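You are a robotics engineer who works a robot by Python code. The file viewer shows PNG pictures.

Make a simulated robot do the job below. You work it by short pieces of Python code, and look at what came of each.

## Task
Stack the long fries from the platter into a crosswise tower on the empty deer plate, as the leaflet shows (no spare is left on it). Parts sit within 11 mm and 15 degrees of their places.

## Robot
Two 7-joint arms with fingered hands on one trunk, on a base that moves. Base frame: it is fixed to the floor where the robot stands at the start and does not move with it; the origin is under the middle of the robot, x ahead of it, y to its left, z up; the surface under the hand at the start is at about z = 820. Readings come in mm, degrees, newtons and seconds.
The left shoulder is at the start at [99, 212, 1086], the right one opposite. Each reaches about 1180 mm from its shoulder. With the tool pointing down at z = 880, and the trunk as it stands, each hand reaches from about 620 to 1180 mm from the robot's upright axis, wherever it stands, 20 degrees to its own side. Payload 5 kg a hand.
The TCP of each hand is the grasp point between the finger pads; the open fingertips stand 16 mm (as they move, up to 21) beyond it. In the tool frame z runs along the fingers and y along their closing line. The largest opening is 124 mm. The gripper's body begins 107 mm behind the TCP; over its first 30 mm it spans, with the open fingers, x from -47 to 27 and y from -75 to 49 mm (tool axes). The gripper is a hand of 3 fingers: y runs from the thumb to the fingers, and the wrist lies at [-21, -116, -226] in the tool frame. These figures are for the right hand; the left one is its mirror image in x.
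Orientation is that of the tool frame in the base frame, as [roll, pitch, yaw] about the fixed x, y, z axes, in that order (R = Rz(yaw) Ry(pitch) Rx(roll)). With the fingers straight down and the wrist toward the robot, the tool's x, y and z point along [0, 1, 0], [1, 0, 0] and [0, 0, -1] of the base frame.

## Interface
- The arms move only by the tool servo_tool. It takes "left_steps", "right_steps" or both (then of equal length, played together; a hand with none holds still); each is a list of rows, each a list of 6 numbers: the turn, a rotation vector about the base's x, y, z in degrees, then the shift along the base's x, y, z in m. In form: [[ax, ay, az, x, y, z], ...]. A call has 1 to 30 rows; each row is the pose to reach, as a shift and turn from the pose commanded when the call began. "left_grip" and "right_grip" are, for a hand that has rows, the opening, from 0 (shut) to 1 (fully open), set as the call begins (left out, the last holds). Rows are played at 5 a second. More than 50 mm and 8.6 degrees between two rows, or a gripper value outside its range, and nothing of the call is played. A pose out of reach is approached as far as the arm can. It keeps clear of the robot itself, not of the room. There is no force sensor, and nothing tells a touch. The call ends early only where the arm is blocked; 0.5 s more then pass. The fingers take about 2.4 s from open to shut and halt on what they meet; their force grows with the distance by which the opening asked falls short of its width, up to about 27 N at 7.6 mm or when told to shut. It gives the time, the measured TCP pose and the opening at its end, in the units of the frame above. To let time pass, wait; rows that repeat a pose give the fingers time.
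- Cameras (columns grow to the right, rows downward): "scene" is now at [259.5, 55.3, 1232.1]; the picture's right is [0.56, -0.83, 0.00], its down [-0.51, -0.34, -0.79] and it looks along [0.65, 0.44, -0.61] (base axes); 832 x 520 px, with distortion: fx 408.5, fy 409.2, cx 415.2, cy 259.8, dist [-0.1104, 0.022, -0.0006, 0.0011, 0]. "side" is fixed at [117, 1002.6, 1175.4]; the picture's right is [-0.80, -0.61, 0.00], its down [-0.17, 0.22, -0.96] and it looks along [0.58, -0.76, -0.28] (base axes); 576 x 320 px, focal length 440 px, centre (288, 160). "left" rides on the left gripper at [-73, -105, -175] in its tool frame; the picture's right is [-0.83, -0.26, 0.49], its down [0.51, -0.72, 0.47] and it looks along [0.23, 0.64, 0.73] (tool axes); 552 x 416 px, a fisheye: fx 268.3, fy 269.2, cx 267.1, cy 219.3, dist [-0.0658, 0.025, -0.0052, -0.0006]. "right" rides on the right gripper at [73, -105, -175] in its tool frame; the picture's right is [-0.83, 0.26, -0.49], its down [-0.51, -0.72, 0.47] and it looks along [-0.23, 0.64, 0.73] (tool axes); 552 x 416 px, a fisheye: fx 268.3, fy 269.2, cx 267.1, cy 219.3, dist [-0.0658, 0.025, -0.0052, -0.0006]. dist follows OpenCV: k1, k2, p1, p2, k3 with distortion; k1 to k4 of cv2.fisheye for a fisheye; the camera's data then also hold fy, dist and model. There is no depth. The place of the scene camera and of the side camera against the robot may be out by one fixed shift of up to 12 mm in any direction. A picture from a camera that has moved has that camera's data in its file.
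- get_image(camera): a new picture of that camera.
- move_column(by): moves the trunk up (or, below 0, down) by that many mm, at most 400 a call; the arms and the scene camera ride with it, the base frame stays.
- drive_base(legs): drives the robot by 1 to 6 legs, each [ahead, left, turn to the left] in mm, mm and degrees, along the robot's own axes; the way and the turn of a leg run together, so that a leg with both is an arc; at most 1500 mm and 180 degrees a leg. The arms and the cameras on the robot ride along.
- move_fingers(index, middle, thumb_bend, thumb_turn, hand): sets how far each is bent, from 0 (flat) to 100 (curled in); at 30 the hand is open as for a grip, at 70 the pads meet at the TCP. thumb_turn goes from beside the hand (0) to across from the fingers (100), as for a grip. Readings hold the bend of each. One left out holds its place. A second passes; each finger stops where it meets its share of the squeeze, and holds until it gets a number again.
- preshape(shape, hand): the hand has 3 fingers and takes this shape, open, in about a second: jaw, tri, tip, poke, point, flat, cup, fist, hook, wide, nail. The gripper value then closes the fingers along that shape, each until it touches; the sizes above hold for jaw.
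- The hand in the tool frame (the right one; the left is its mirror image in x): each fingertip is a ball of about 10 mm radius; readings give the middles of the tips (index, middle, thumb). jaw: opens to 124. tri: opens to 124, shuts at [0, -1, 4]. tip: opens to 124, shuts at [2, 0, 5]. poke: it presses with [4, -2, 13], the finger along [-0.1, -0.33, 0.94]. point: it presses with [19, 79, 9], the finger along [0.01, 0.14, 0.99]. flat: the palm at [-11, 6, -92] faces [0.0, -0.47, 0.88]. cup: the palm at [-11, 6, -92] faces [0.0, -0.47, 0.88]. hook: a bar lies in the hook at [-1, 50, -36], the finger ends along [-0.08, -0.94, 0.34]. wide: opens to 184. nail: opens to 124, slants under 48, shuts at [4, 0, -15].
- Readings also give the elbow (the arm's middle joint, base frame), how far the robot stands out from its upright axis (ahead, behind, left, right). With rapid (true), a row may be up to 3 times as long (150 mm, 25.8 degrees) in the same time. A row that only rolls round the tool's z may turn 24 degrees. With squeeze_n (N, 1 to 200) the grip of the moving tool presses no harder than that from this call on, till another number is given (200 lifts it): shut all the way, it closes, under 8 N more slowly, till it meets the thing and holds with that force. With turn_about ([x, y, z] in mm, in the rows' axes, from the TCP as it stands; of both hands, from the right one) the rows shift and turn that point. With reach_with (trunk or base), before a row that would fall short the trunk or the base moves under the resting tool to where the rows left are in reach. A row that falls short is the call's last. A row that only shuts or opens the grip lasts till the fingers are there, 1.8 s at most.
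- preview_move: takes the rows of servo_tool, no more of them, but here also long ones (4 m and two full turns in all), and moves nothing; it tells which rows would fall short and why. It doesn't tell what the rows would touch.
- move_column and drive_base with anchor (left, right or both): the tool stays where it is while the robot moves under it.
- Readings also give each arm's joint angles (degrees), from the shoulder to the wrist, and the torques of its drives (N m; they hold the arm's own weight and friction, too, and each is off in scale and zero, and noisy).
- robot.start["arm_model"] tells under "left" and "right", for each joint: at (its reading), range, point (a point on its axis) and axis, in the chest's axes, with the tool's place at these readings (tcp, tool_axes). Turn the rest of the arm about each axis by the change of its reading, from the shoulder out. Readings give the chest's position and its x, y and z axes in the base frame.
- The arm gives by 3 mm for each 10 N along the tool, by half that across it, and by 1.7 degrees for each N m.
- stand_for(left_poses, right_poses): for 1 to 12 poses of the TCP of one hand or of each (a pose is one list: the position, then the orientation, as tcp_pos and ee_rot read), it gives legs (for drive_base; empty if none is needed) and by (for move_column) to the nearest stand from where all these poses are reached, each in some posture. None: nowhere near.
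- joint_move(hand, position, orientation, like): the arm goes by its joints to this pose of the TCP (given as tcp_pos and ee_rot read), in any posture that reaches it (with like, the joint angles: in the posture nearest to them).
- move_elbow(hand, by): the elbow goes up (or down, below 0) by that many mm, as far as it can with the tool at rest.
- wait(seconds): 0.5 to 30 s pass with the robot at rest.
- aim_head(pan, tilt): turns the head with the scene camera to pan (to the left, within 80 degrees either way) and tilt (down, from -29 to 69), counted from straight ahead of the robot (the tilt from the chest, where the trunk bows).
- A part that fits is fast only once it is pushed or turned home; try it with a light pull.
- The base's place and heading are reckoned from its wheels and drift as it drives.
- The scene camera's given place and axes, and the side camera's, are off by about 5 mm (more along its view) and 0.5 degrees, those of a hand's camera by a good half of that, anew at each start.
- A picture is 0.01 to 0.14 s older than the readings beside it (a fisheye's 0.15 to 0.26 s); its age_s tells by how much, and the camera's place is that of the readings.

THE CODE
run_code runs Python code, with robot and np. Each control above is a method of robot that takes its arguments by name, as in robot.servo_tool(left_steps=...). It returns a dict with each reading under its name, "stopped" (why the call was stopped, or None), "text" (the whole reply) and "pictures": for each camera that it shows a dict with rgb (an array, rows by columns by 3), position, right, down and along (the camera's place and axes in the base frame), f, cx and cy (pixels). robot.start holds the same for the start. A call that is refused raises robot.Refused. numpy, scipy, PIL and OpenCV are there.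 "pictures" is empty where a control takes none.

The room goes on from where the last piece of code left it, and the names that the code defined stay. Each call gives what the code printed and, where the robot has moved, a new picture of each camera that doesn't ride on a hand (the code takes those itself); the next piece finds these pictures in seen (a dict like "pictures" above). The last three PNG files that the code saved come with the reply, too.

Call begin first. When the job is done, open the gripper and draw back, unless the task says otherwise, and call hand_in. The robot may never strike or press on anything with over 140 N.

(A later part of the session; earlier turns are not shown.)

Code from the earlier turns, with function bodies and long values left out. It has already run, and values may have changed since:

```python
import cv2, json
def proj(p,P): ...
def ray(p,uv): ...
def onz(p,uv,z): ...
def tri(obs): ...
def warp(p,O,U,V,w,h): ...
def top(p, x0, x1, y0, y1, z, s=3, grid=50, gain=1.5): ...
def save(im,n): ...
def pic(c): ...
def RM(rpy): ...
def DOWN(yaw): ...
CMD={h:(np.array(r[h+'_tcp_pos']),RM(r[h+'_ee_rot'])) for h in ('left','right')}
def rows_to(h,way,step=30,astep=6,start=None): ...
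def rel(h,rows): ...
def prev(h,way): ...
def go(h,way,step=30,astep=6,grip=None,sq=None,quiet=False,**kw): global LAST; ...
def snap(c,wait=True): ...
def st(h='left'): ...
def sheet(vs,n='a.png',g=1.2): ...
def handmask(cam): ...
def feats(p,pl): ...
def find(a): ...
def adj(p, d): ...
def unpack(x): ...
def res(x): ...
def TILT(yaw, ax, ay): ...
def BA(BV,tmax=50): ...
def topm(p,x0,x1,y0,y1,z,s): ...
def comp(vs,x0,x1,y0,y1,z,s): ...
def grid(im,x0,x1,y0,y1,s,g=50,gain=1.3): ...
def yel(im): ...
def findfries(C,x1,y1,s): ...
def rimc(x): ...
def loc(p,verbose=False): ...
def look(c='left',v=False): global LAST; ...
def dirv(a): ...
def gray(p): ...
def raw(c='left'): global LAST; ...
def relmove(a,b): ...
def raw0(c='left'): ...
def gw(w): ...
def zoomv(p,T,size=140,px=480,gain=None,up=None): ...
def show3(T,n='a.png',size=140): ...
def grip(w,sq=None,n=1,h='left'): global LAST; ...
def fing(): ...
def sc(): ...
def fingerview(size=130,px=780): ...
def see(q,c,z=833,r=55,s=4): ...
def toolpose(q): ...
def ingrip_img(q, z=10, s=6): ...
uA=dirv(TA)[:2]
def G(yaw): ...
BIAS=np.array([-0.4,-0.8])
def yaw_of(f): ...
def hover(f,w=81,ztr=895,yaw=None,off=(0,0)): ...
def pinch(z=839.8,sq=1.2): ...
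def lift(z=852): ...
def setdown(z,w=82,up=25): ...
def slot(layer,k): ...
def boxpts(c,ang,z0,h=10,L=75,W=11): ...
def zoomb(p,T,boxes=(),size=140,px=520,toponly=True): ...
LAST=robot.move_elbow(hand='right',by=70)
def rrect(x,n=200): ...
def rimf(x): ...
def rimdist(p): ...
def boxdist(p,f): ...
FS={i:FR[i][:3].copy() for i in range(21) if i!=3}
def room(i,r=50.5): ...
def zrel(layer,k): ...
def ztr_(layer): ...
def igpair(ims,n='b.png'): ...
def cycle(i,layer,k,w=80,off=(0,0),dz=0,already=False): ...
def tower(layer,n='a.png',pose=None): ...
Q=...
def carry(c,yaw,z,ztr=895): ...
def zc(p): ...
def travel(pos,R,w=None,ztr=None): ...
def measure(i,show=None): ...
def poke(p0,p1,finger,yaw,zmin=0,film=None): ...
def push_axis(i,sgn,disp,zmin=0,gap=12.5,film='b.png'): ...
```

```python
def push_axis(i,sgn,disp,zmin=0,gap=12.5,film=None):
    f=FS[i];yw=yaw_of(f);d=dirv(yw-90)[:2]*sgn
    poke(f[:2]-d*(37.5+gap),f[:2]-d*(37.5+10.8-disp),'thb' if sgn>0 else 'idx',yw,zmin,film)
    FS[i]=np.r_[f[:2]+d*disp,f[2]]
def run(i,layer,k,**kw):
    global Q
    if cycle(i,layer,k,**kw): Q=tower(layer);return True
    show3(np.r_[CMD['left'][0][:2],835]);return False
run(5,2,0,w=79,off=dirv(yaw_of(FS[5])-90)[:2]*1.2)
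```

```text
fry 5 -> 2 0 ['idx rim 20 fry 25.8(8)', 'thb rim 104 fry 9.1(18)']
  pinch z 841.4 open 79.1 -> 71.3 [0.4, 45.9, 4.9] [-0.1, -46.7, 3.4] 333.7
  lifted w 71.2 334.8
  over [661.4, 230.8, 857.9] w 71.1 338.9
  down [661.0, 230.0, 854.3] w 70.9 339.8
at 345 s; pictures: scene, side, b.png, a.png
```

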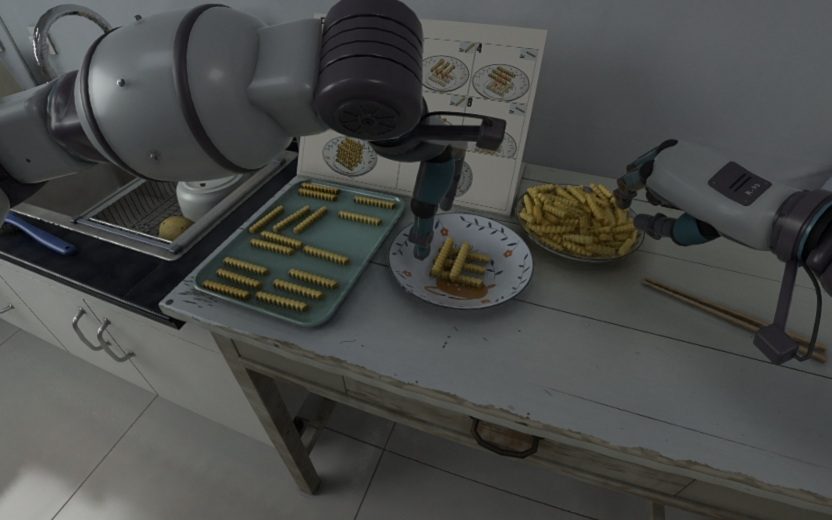

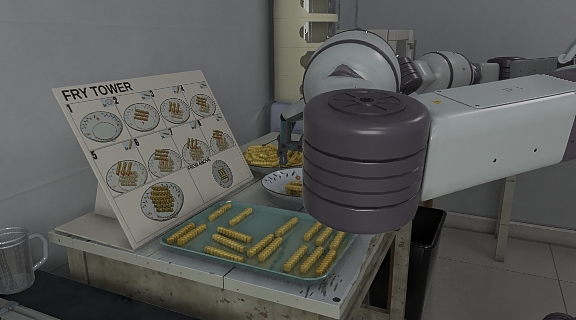

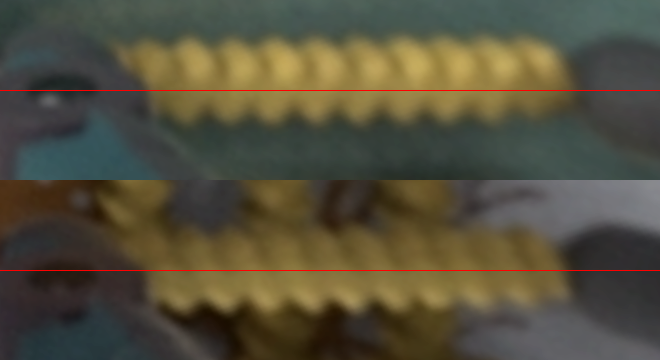

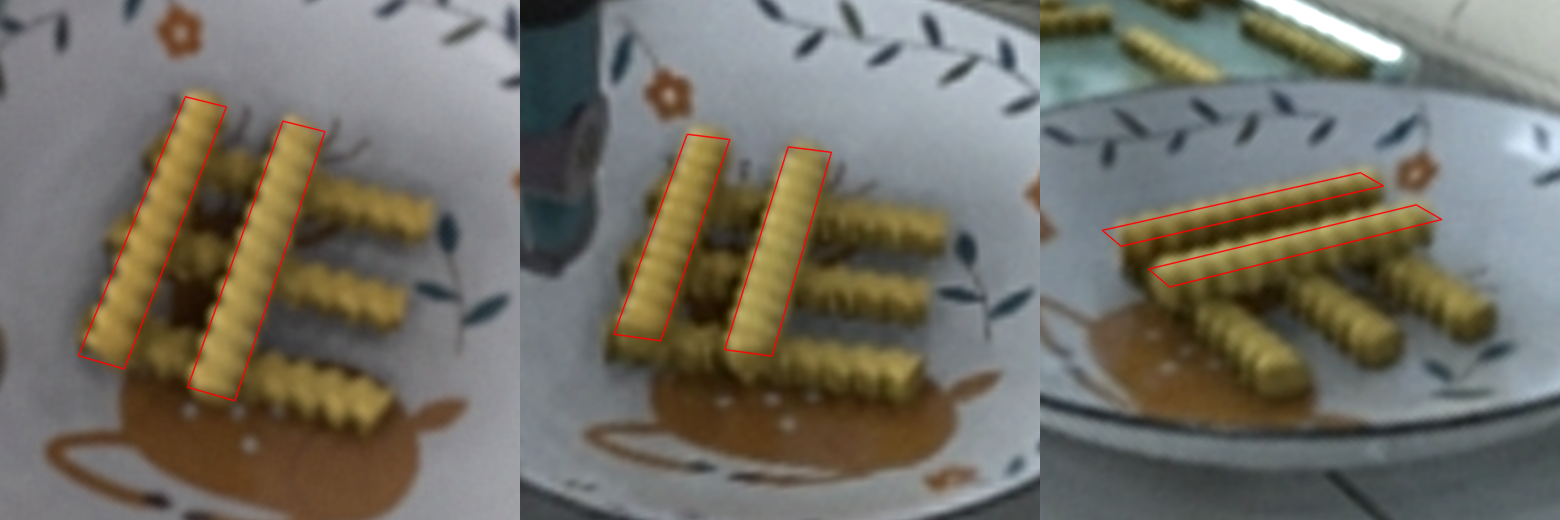

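```python
measure(2);push_axis(2,-1,8,film='c.png');measure(2)
f=FS[2];d=dirv(yaw_of(f)-90)[:2]
def okroom(i,rim=14.5,fr=9.3):
    f=FS[i];d=dirv(yaw_of(f)-90)[:2]
    return all(rimdist(f[:2]+d*50.5*s)>rim and min([boxdist(f[:2]+d*50.5*s,g) for j,g in FS.items() if j!=i]+[99])>fr for s in(1,-1))
if okroom(2): run(2,2,-1)
```

```text
seen 2 [528.46 393.64 101.61  76.84  10.98] was [528.49 393.33 101.56] n 85
   ['idx rim 10 fry 28.7(1)', 'thb rim 78 fry 20.1(13)']
  poke err [2.36 1.73 0.76] [ 0.61  1.13 -0.13]
  seen 2 [527.08 400.3  101.68  76.86  10.94] was [526.85 401.48 101.61] n 103
   ['idx rim 17 fry 24.2(1)', 'thb rim 78 fry 13.9(13)']
fry 2 -> 2 -1 ['idx rim 17 fry 24.2(1)', 'thb rim 78 fry 13.9(13)']
  pinch z 841.5 open 79.4 -> 70.2 [-0.1, 43.8, 5.3] [1.6, -48.2, 3.3] 365.0
  lifted w 70.2 366.0
  over [668.3, 205.0, 858.6] w 70.3 370.0
  down [664.5, 205.3, 854.6] w 69.9 370.9
at 377 s; pictures: scene, side, c.png, b.png, a.png
```

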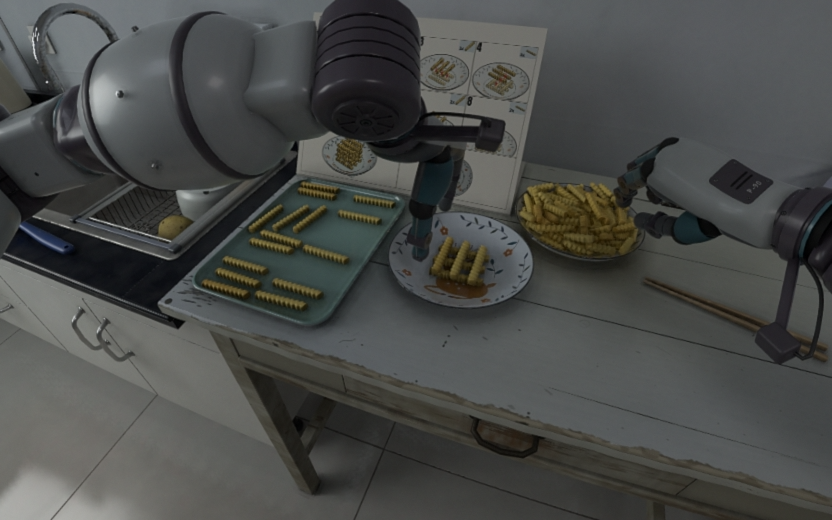

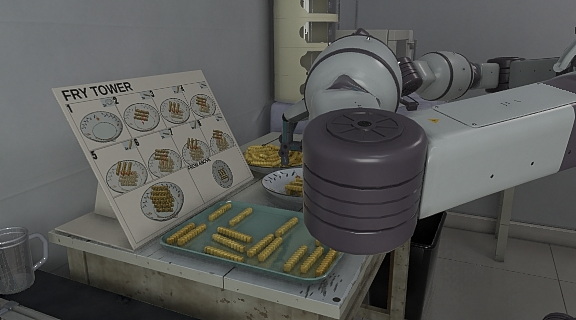

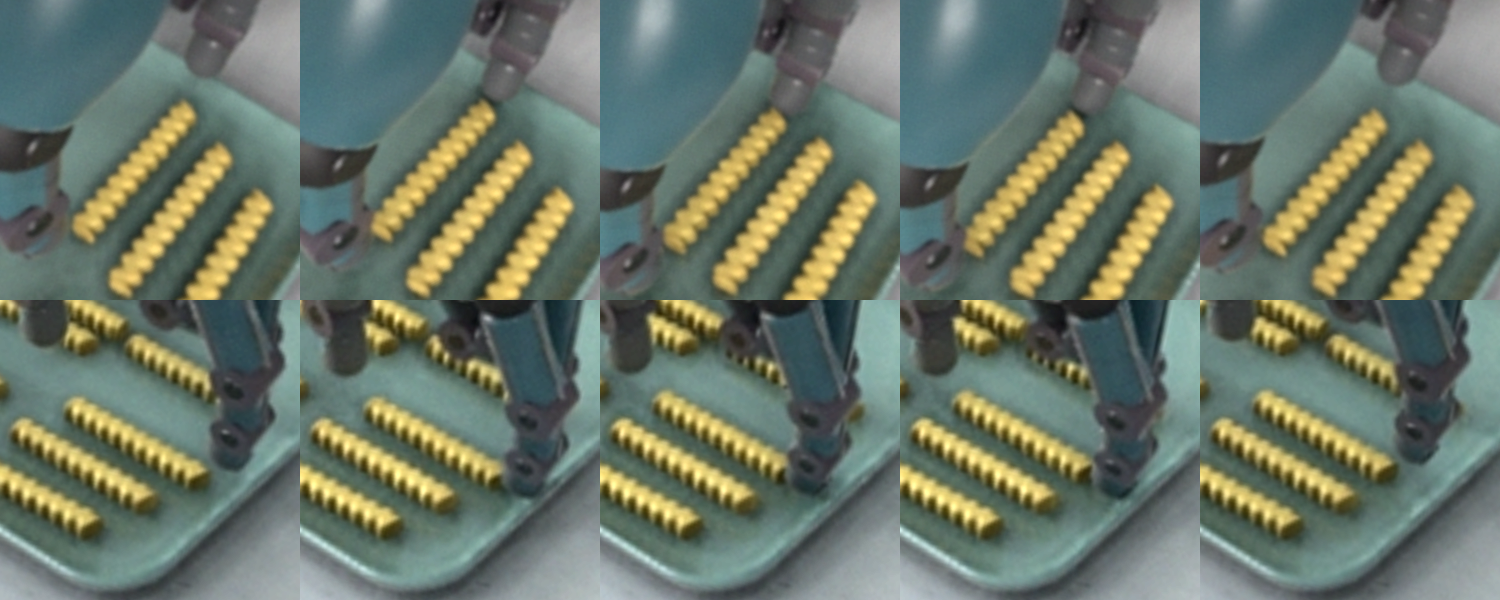

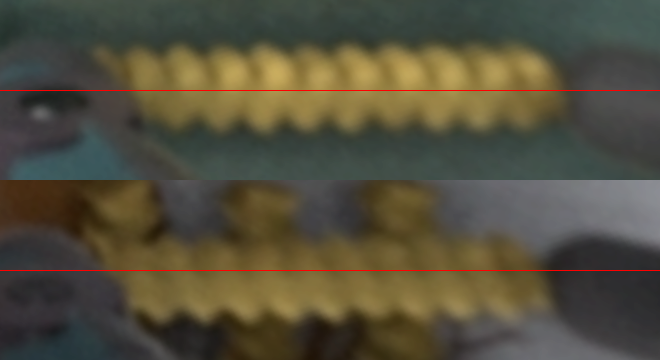

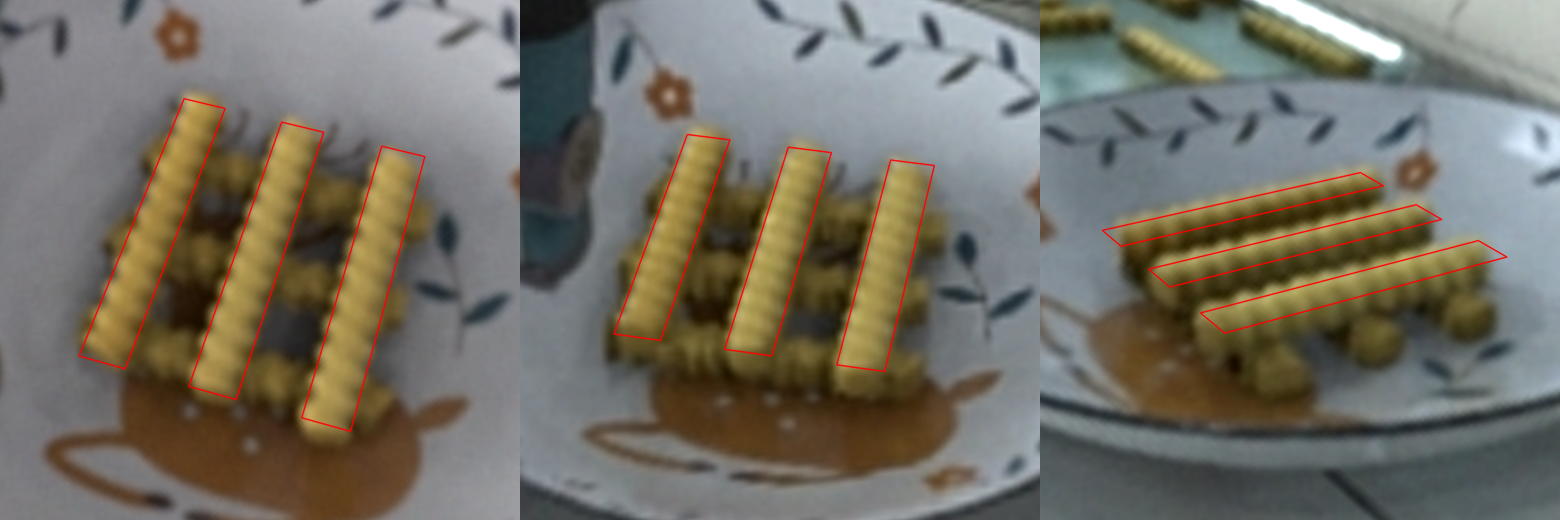

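```python
def push_side(i,sgn,disp,w=30,along=0,gap=13,film=None,dang=0):
    # sgn +1: push toward the tool's +x (away from the robot for the usual heading)
    f=FS[i];yw=yaw_of(f);n=dirv(yw)[:2]*sgn;d=dirv(yw-90)[:2];R=TILT(yw,-1.4,0);half=w/2+10.5
    p0=f[:2]+d*along-n*(5.3+gap);p1=f[:2]+d*along-n*(5.3+9.8-disp)
    m=int(np.ceil(np.linalg.norm(p1-p0)/2.5))
    W=[np.r_[p+BIAS,max(zc(p+d*half),zc(p-d*half))+5.2] for p in np.linspace(p0,p1,m+1)]
    T=np.r_[f[:2]+n*disp/2,832];fl=[]
    def shot():
        if film: fl.append(np.vstack([zoomv(raw(),T,130,300),zoomv(sc(),T,130,300)]))
    travel(W[0]+[0,0,16],R,w=w);grip(w,n=2);shot()
    go('left',[(W[0]+[0,0,6],None,5),(W[0],None,2)],quiet=True);shot();e0=np.array(LAST['left_tcp_pos'])-W[0]
    go('left',[(x,None,3) for x in W[1:]],quiet=True);shot();e=np.array(LAST['left_tcp_pos'])-W[-1]
    go('left',[(W[-1]+np.r_[-n*3,0],None,1.6)],quiet=True);shot()
    go('left',[(W[-1]+np.r_[-n*3,20],None,6)],quiet=True);shot()
    print('  push err',e0,e)
    if film: save(np.hstack(fl),film)
    FS[i]=np.r_[f[:2]+n*disp,f[2]]
measure(4);push_side(4,1,27,film='b.png');q=measure(4,'a.png')
```

```text
seen 4 [576.68 411.71  99.83  76.12  10.64] was [576.71 411.3   99.58] n 106
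   ['idx rim 17 fry 70.0(1)', 'thb rim 107 fry -0.9(15)']
  push err [0.05 0.92 0.8 ] [0.19 1.26 1.1 ]
  seen 4 [601.45 415.08  97.4   76.15  10.64] was [603.28 416.31  99.83] n 108
   ['idx rim 16 fry 76.1(8)', 'thb rim 109 fry 17.1(15)']
at 396 s; pictures: scene, side, b.png, a.png
```

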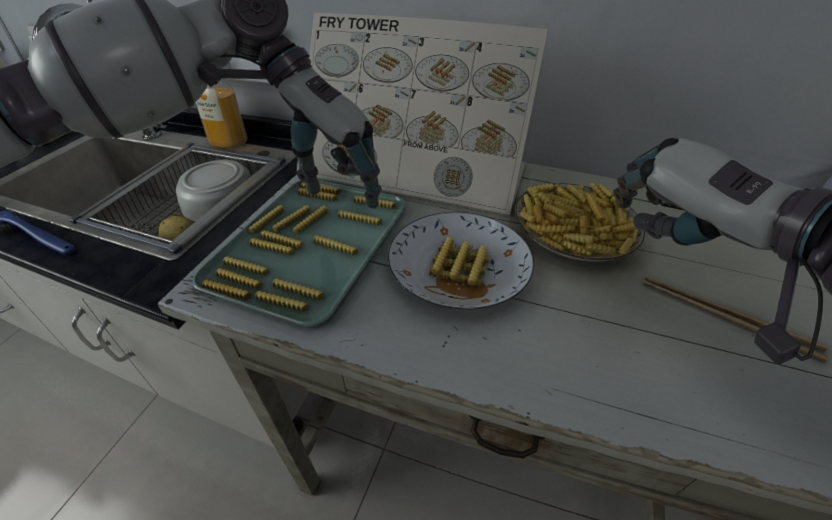

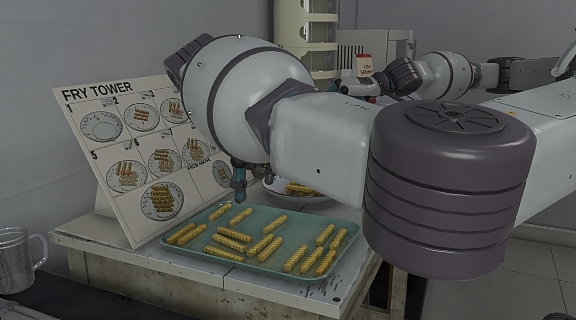

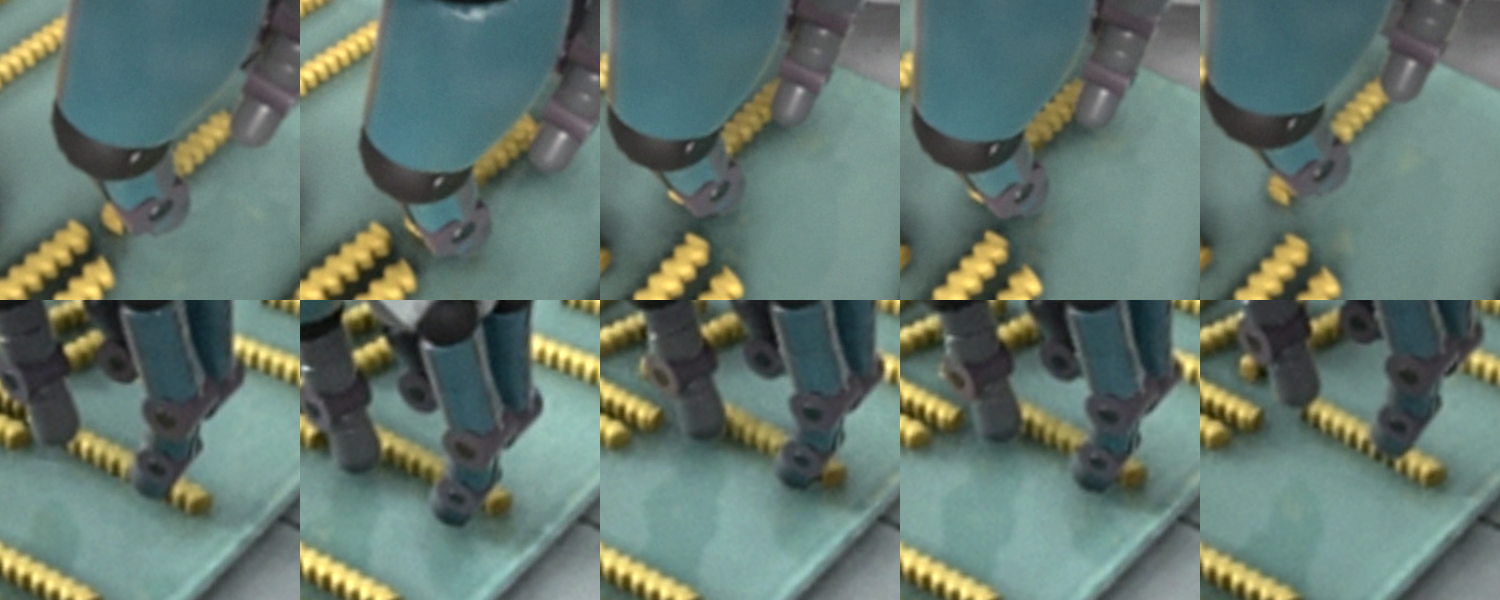

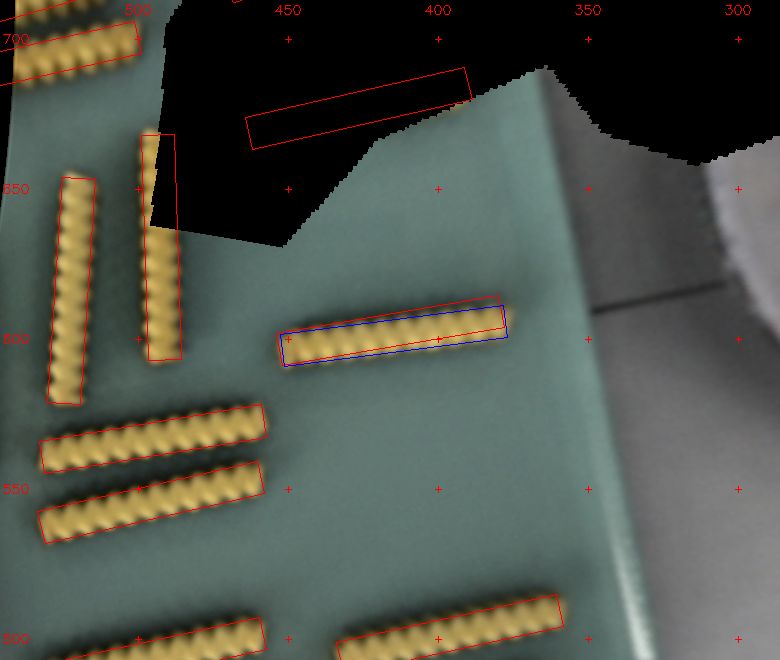

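```python
REL=[]
def setdown(z,w=82,up=25):
    p=CMD['left'][0]
    go('left',[((p[0],p[1],z+1.5),None,1.8),((p[0],p[1],z),None,1.0),((p[0],p[1],z),None)],quiet=True);print('  down',LAST['left_tcp_pos'],'cmd',CMD['left'][0],'w',LAST['left_gripper_width'],LAST['clock'])
    a=raw0('right');grip(w,n=4);b=raw0('right')
    go('left',[((p[0],p[1],z+6),None,3),((p[0],p[1],z+up),None,10)],quiet=True)
    T=np.r_[p[:2],z-12];A=zoomv(a,T,110,500,gain=1.6);B=zoomv(b,T,110,500,gain=1.6)
    save(np.hstack([A,B,np.clip(128+3*(B.astype(int)-A),0,255).astype(np.uint8)]),'c.png')
run(4,3,1)
```

```text
fry 4 -> 3 1 ['idx rim 16 fry 76.1(8)', 'thb rim 109 fry 17.1(15)']
  pinch z 841.3 open 79.6 -> 72.0 [0.7, 45.5, 4.8] [1.0, -48.3, 2.8] 401.3
  lifted w 71.9 402.2
  over [687.3, 234.1, 868.3] w 71.3 405.3
  down [687.5, 235.3, 863.5] cmd [685.83 234.25 862.2 ] w 71.3 406.3
at 412 s; pictures: scene, side, c.png, b.png, a.png
```

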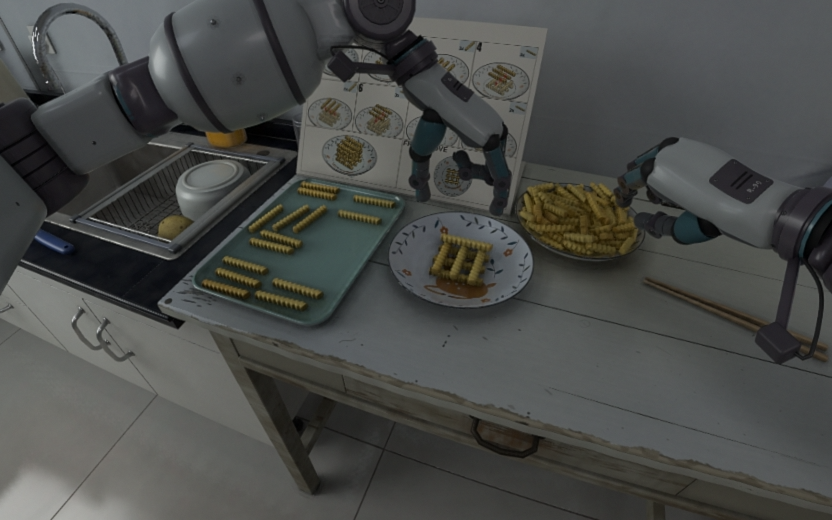

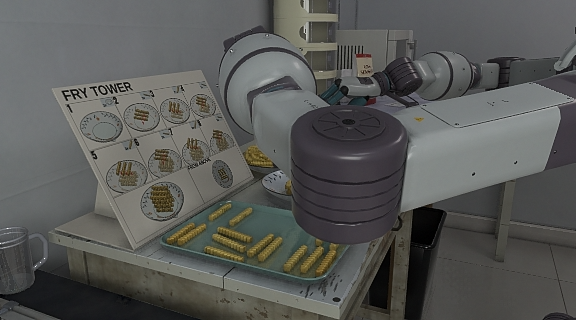

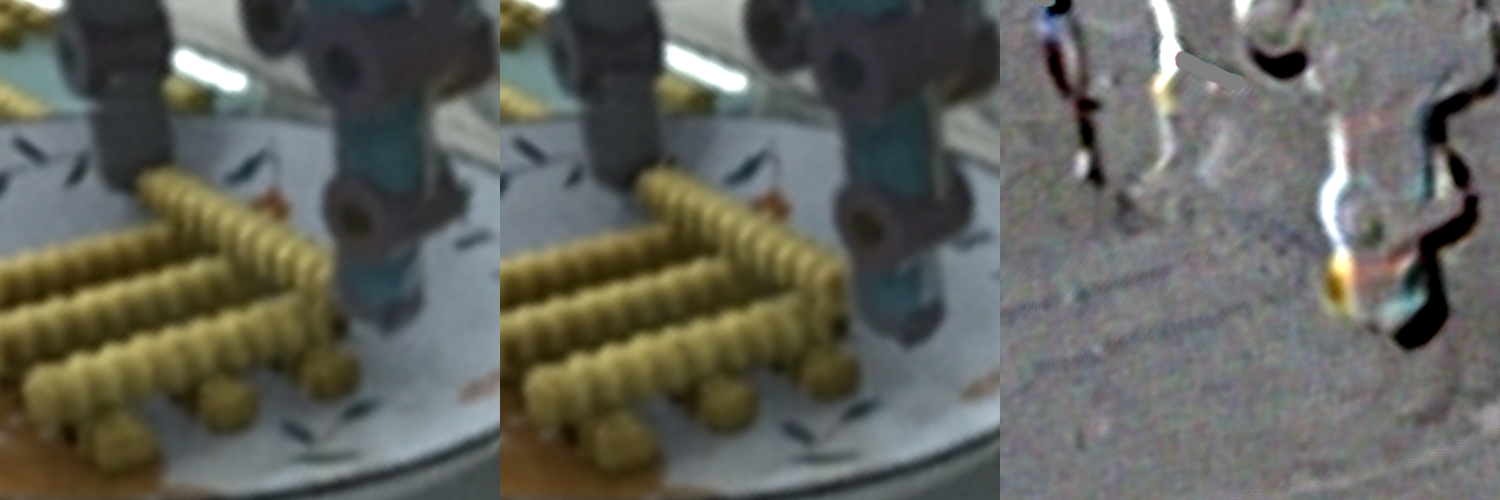

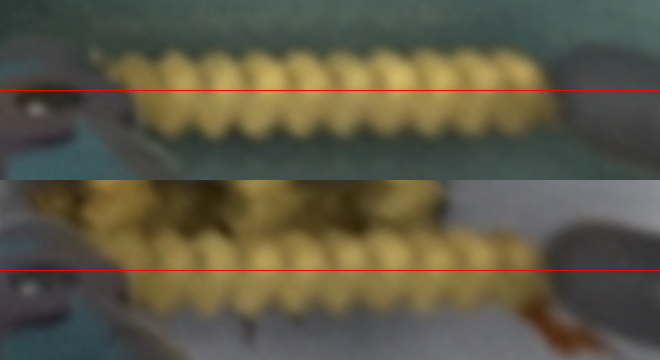

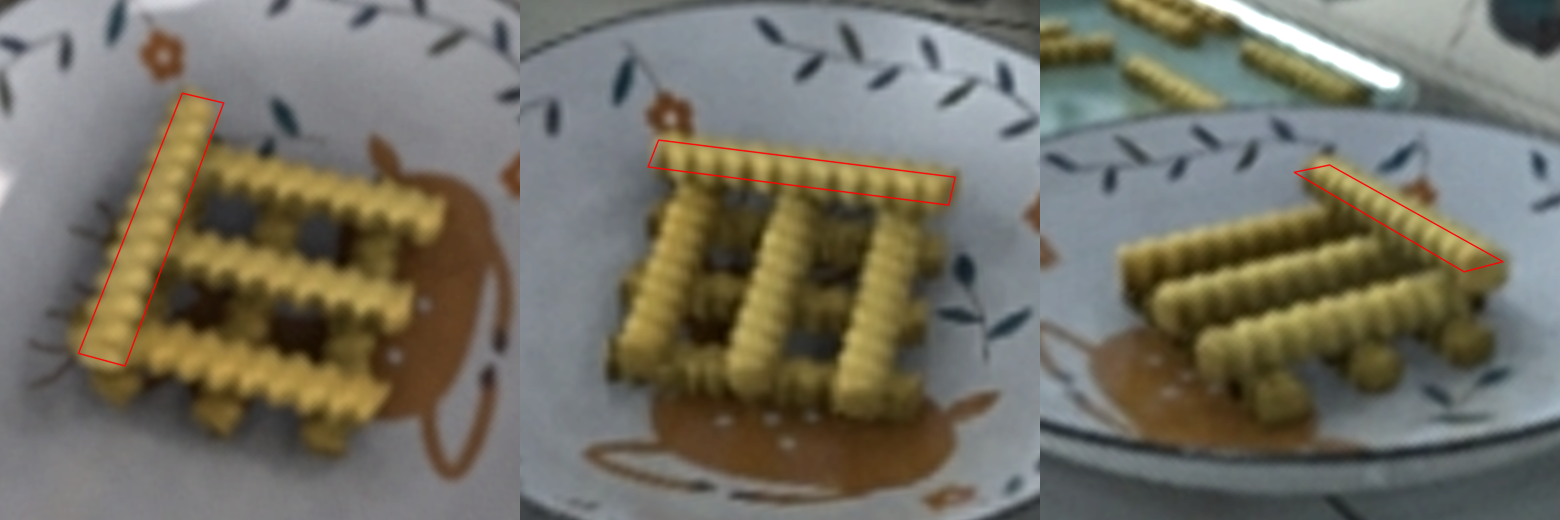

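```python
H=9.45
def carry(c,yaw,z,ztr=895):
    p=CMD['left'][0];c=np.array(c)+BIAS+dirv(yaw-90)[:2]*(1.3 if yaw<50 else -0.1)+(np.array([-0.8,0]) if yaw<50 else 0)
    go('left',[((p[0],p[1],ztr),None,20),((c[0],c[1],ztr),G(yaw),35),((c[0],c[1],z+12),None,15),((c[0],c[1],z+5),None,4)],astep=8,quiet=True)
    w=LAST['left_gripper_width'];print('  over',LAST['left_tcp_pos'],'w',w,LAST['clock']);return w
measure(14)
if okroom(14): run(14,3,0)
```

```text
seen 14 [545.98 496.42 103.45  76.56  10.77] was [545.91 496.04 102.95] n 65
   ['idx rim 107 fry 14.4(15)', 'thb rim 17 fry 22.0(16)']
fry 14 -> 3 0 ['idx rim 107 fry 14.4(15)', 'thb rim 17 fry 22.0(16)']
  pinch z 840.7 open 80.7 -> 70.0 [-0.3, 45.9, 4.8] [1.0, -48.4, 3.3] 419.9
  lifted w 69.9 420.9
  over [660.9, 229.9, 870.8] w 69.9 424.5
  down [660.6, 228.8, 863.9] cmd [659.67 228.54 863.1 ] w 69.9 425.5
at 431 s; pictures: scene, side, c.png, b.png, a.png
```

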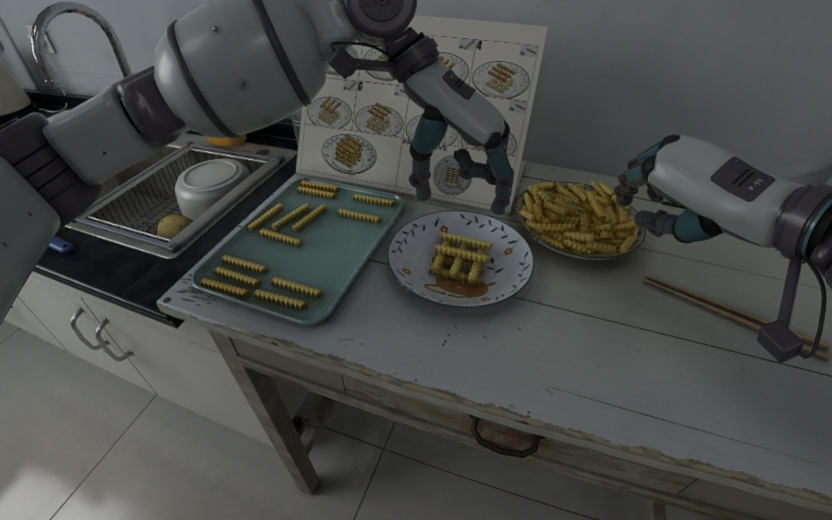

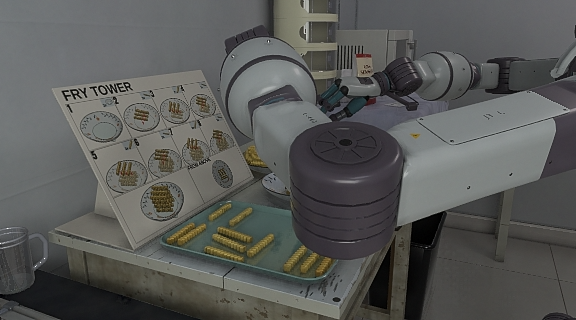

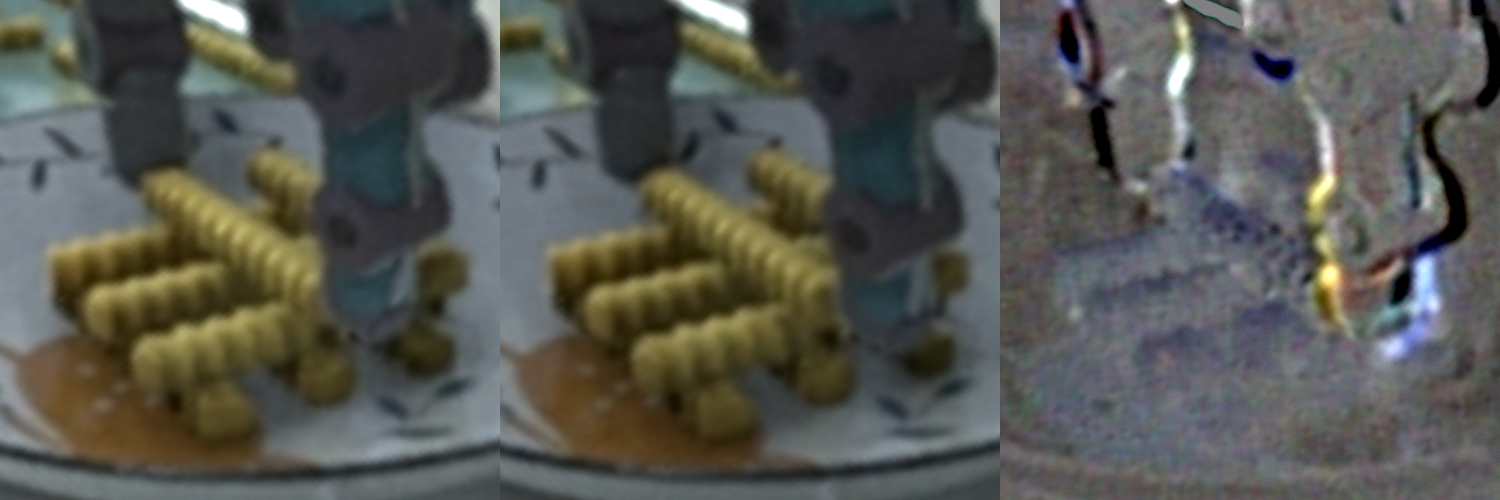

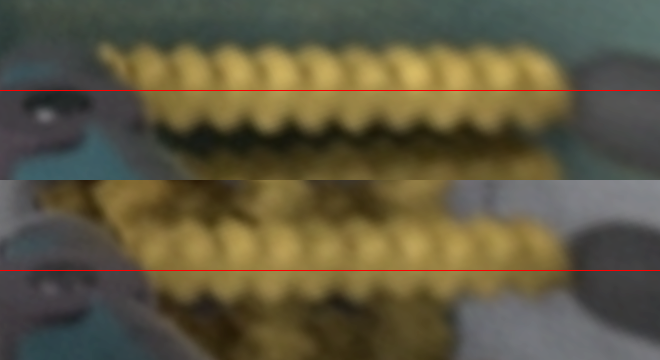

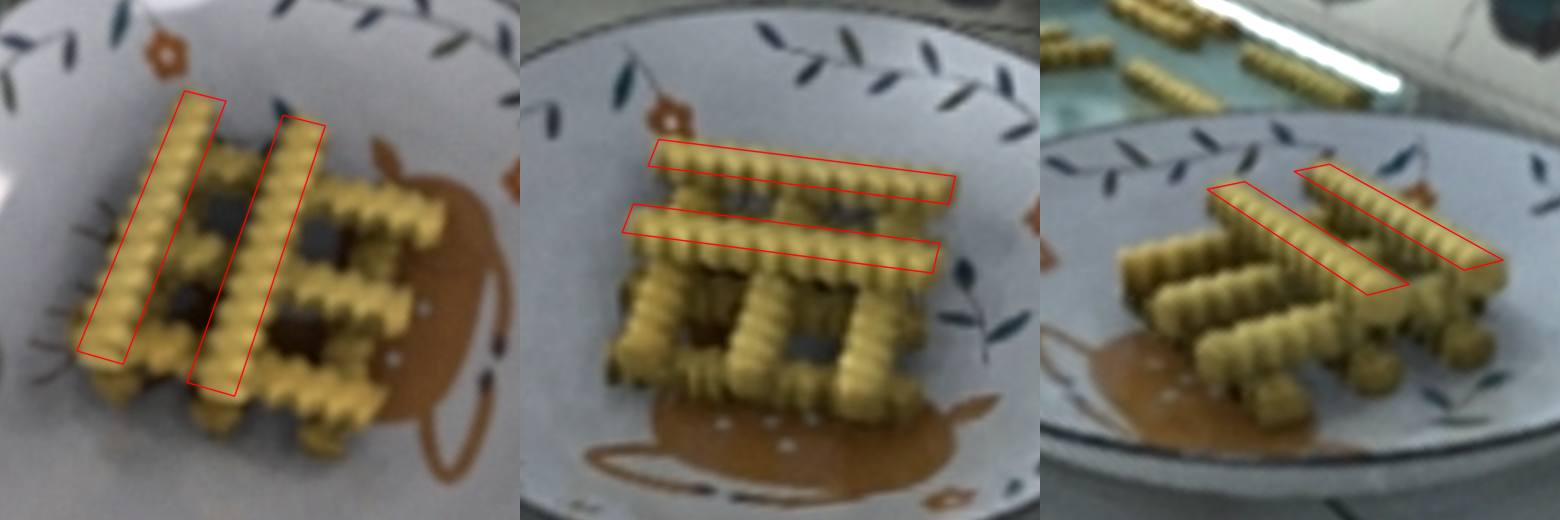

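```python
def elbowcheck():
    global LAST
    z=LAST['left_elbow'][2]
    if z<1040:
        LAST=robot.move_elbow(hand='left',by=1090-z);print('  elbow raised');st()
st();travel(np.array([620,440,905.]),G(30));st();elbowcheck()
measure(16);st();push_axis(16,1,25,film='b.png');st();q=measure(16,'a.png');print(room(15))
```

```text
elbow [341.1, 620.3, 1015.4] [104.4, 61.7, -55.9, 105.8, 106.6, -76.3, -36.3] chest [81.8, -1.3, 1101.9]
  elbow [157.9, 686.2, 1077.5] [93.7, 86.5, -52.0, 109.2, 114.7, -66.4, -42.2] chest [80.7, 0.1, 1102.6]
  seen 16 [592.81 557.5    4.59  76.13  10.53] was [592.89 557.85   4.32] n 363
   ['idx rim 25 fry 35.2(17)', 'thb rim 11 fry 25.4(15)']
  elbow [36.4, 683.0, 1159.5] [91.5, 104.3, -58.0, 116.5, 81.7, -49.8, 24.5] chest [81.6, 0.3, 1105.3]
  poke err [0.01 1.   5.09] [ 1.2   0.06 -0.13]
  elbow [51.2, 680.8, 1148.5] [89.5, 102.9, -61.0, 121.3, 65.7, -40.9, 39.4] chest [81.7, 0.3, 1099.4]
  seen 16 [617.52 559.8    6.08  76.23  10.68] was [617.73 559.5    4.59] n 353
   ['idx rim 26 fry 12.8(19)', 'thb rim 16 fry 21.0(15)']
['idx rim 101 fry 44.2(18)', 'thb rim 23 fry 22.6(16)']
at 449 s; pictures: scene, side, b.png, a.png
```

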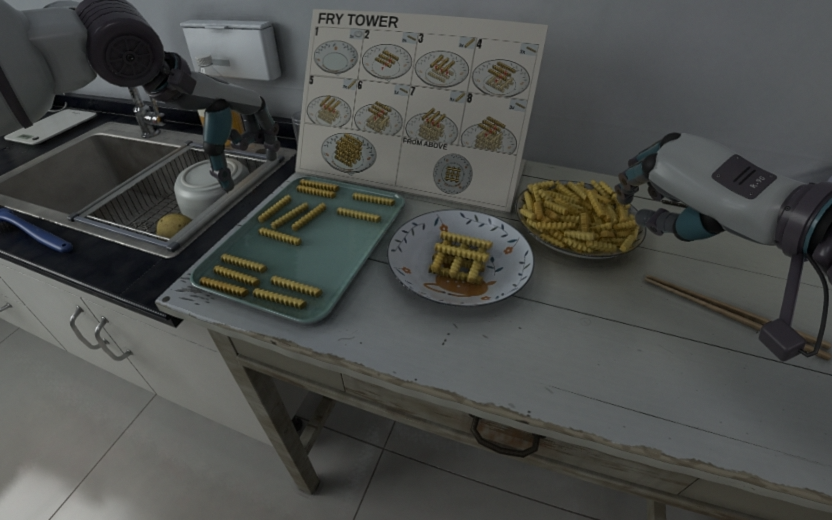

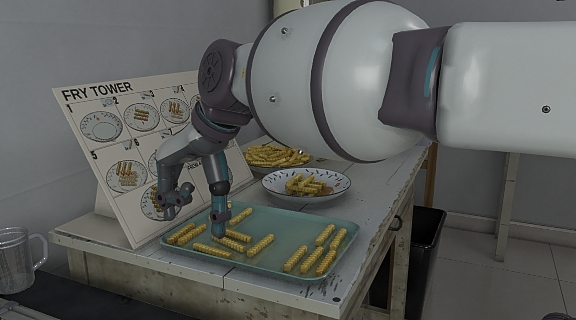

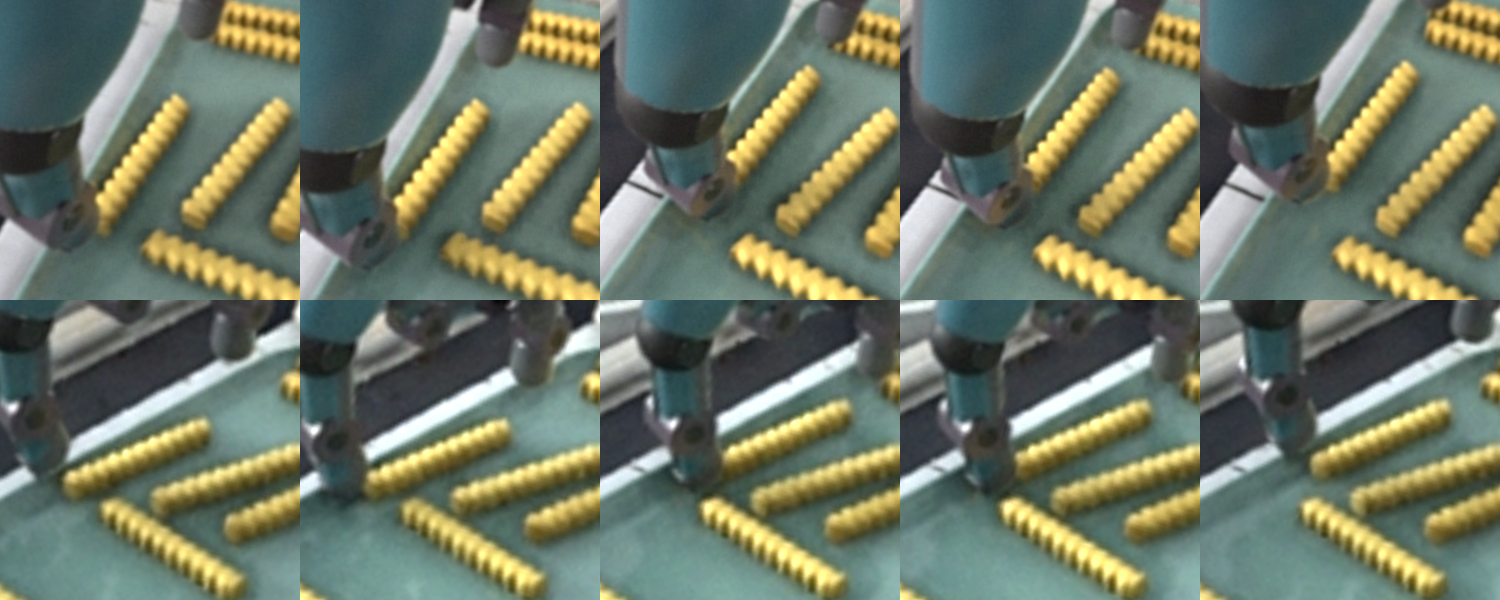

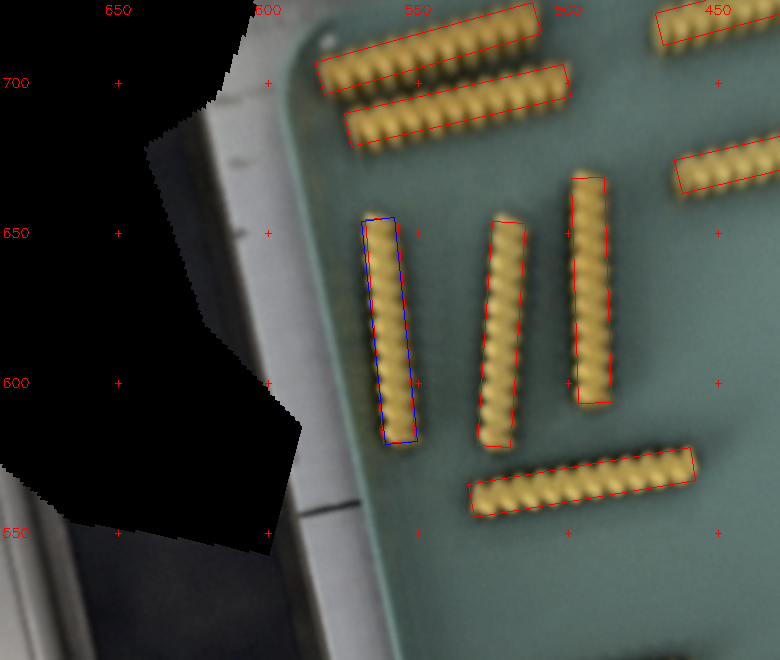

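```python
measure(15)
if okroom(15): run(15,3,-1)
st()
```

```text
seen 15 [567.08 496.01  99.78  76.3   10.69] was [567.03 495.56  99.41] n 83
   ['idx rim 102 fry 43.6(18)', 'thb rim 22 fry 22.8(16)']
fry 15 -> 3 -1 ['idx rim 102 fry 43.6(18)', 'thb rim 22 fry 22.8(16)']
  pinch z 841.4 open 79.9 -> 74.7 [0.0, 45.3, 4.9] [0.1, -47.8, 4.2] 457.9
  lifted w 74.6 459.0
  over [635.2, 222.6, 869.1] w 74.6 462.7
  down [634.6, 224.5, 863.2] cmd [634.31 222.82 863.1 ] w 74.6 463.8
  elbow [338.9, 620.4, 1021.7] [105.7, 62.4, -57.8, 105.8, 107.3, -75.2, -36.9] chest [81.2, -0.1, 1103.0]
at 470 s; pictures: scene, side, c.png, b.png, a.png
```

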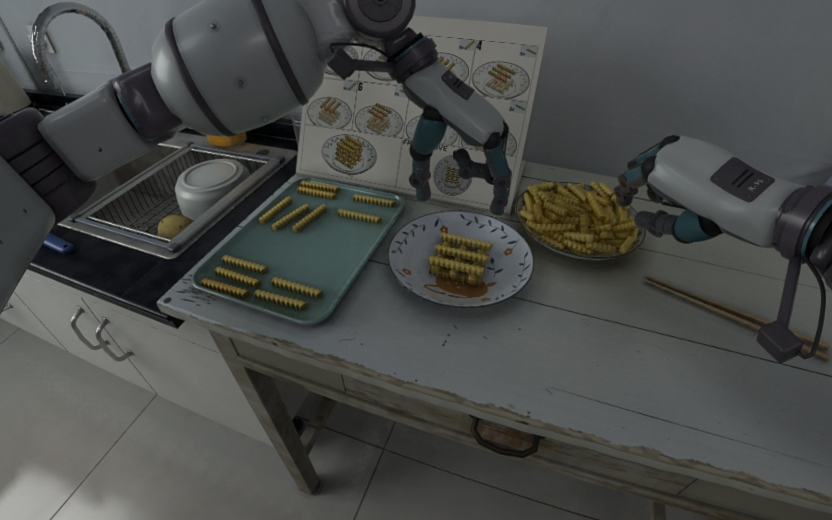

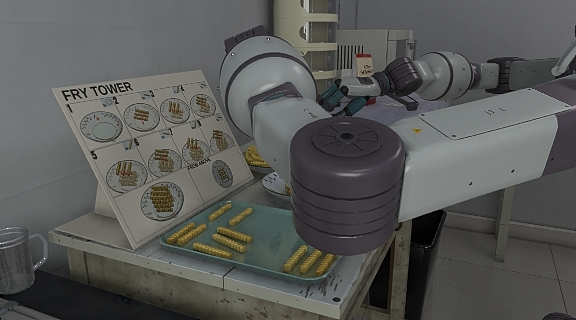

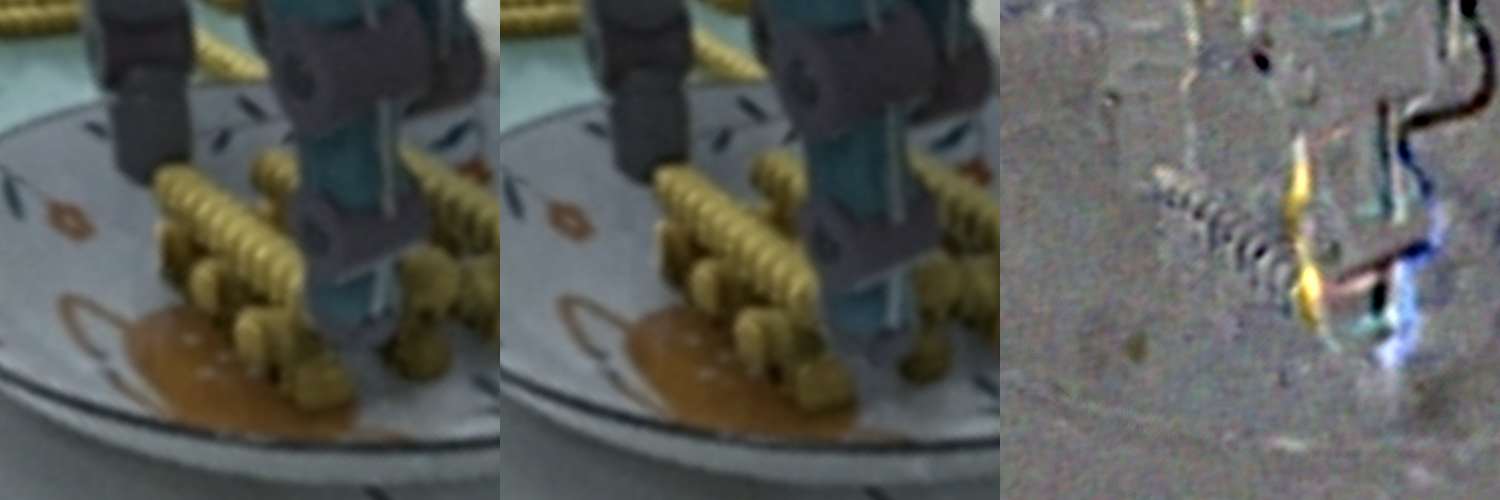

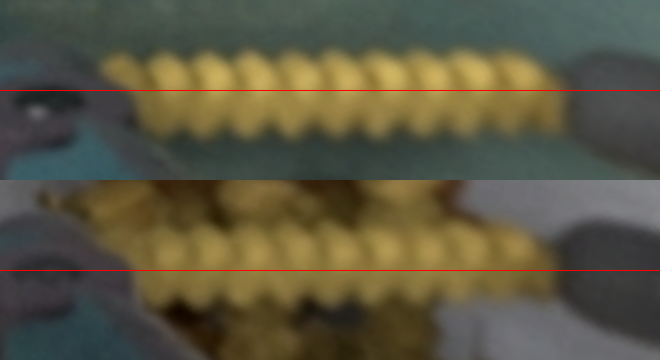

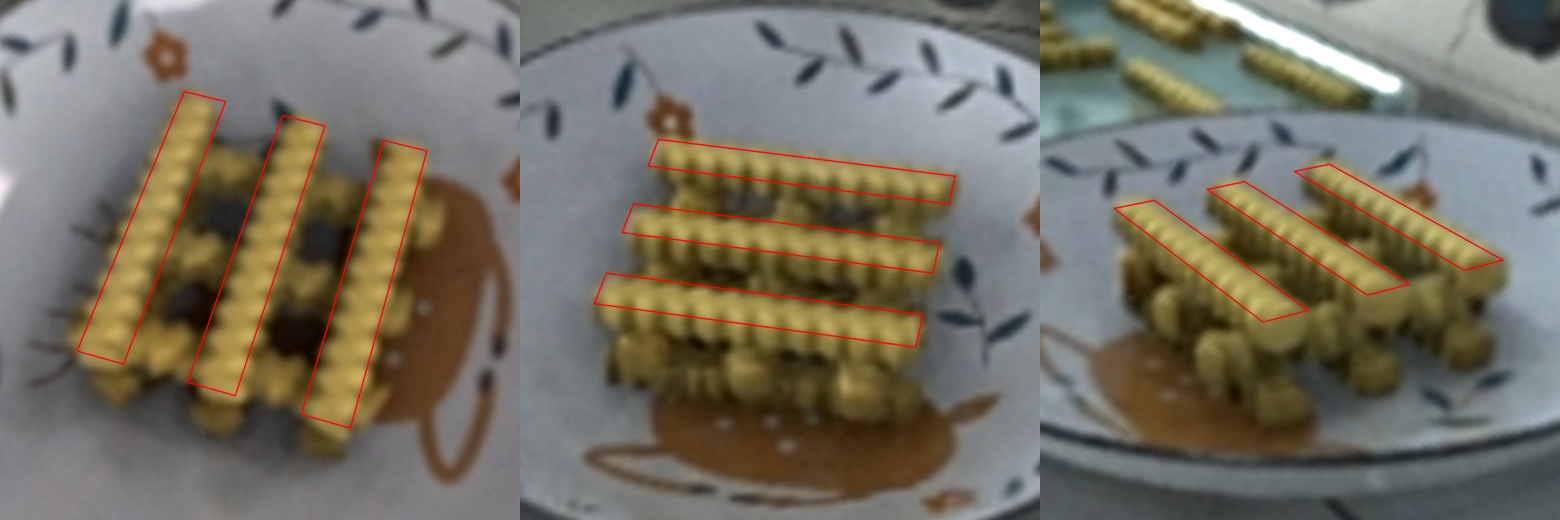

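```python
travel(np.array([620,420,905.]),G(50));LAST=robot.move_elbow(hand='left',by=50);st()
measure(18)
if okroom(18): run(18,4,-1)
st()
```

```text
elbow [136.9, 691.2, 1095.7] [96.9, 89.5, -56.2, 117.7, 100.7, -57.3, -14.1] chest [81.6, -0.7, 1105.5]
  seen 18 [630.61 492.74   1.45  76.42  10.66] was [631.03 492.58   1.78] n 408
   ['idx rim 63 fry 15.5(19)', 'thb rim 80 fry 28.0(17)']
fry 18 -> 4 -1 ['idx rim 63 fry 15.5(19)', 'thb rim 80 fry 28.0(17)']
  pinch z 840.5 open 85.7 -> 85.5 [-0.2, 51.3, 4.9] [0.0, -51.4, 3.9] 489.3
odd width
  elbow [107.1, 691.4, 1104.0] [89.2, 93.8, -57.9, 121.8, 67.0, -53.1, 38.9] chest [82.1, -0.1, 1101.1]
at 489 s; pictures: scene, side, a.png
```

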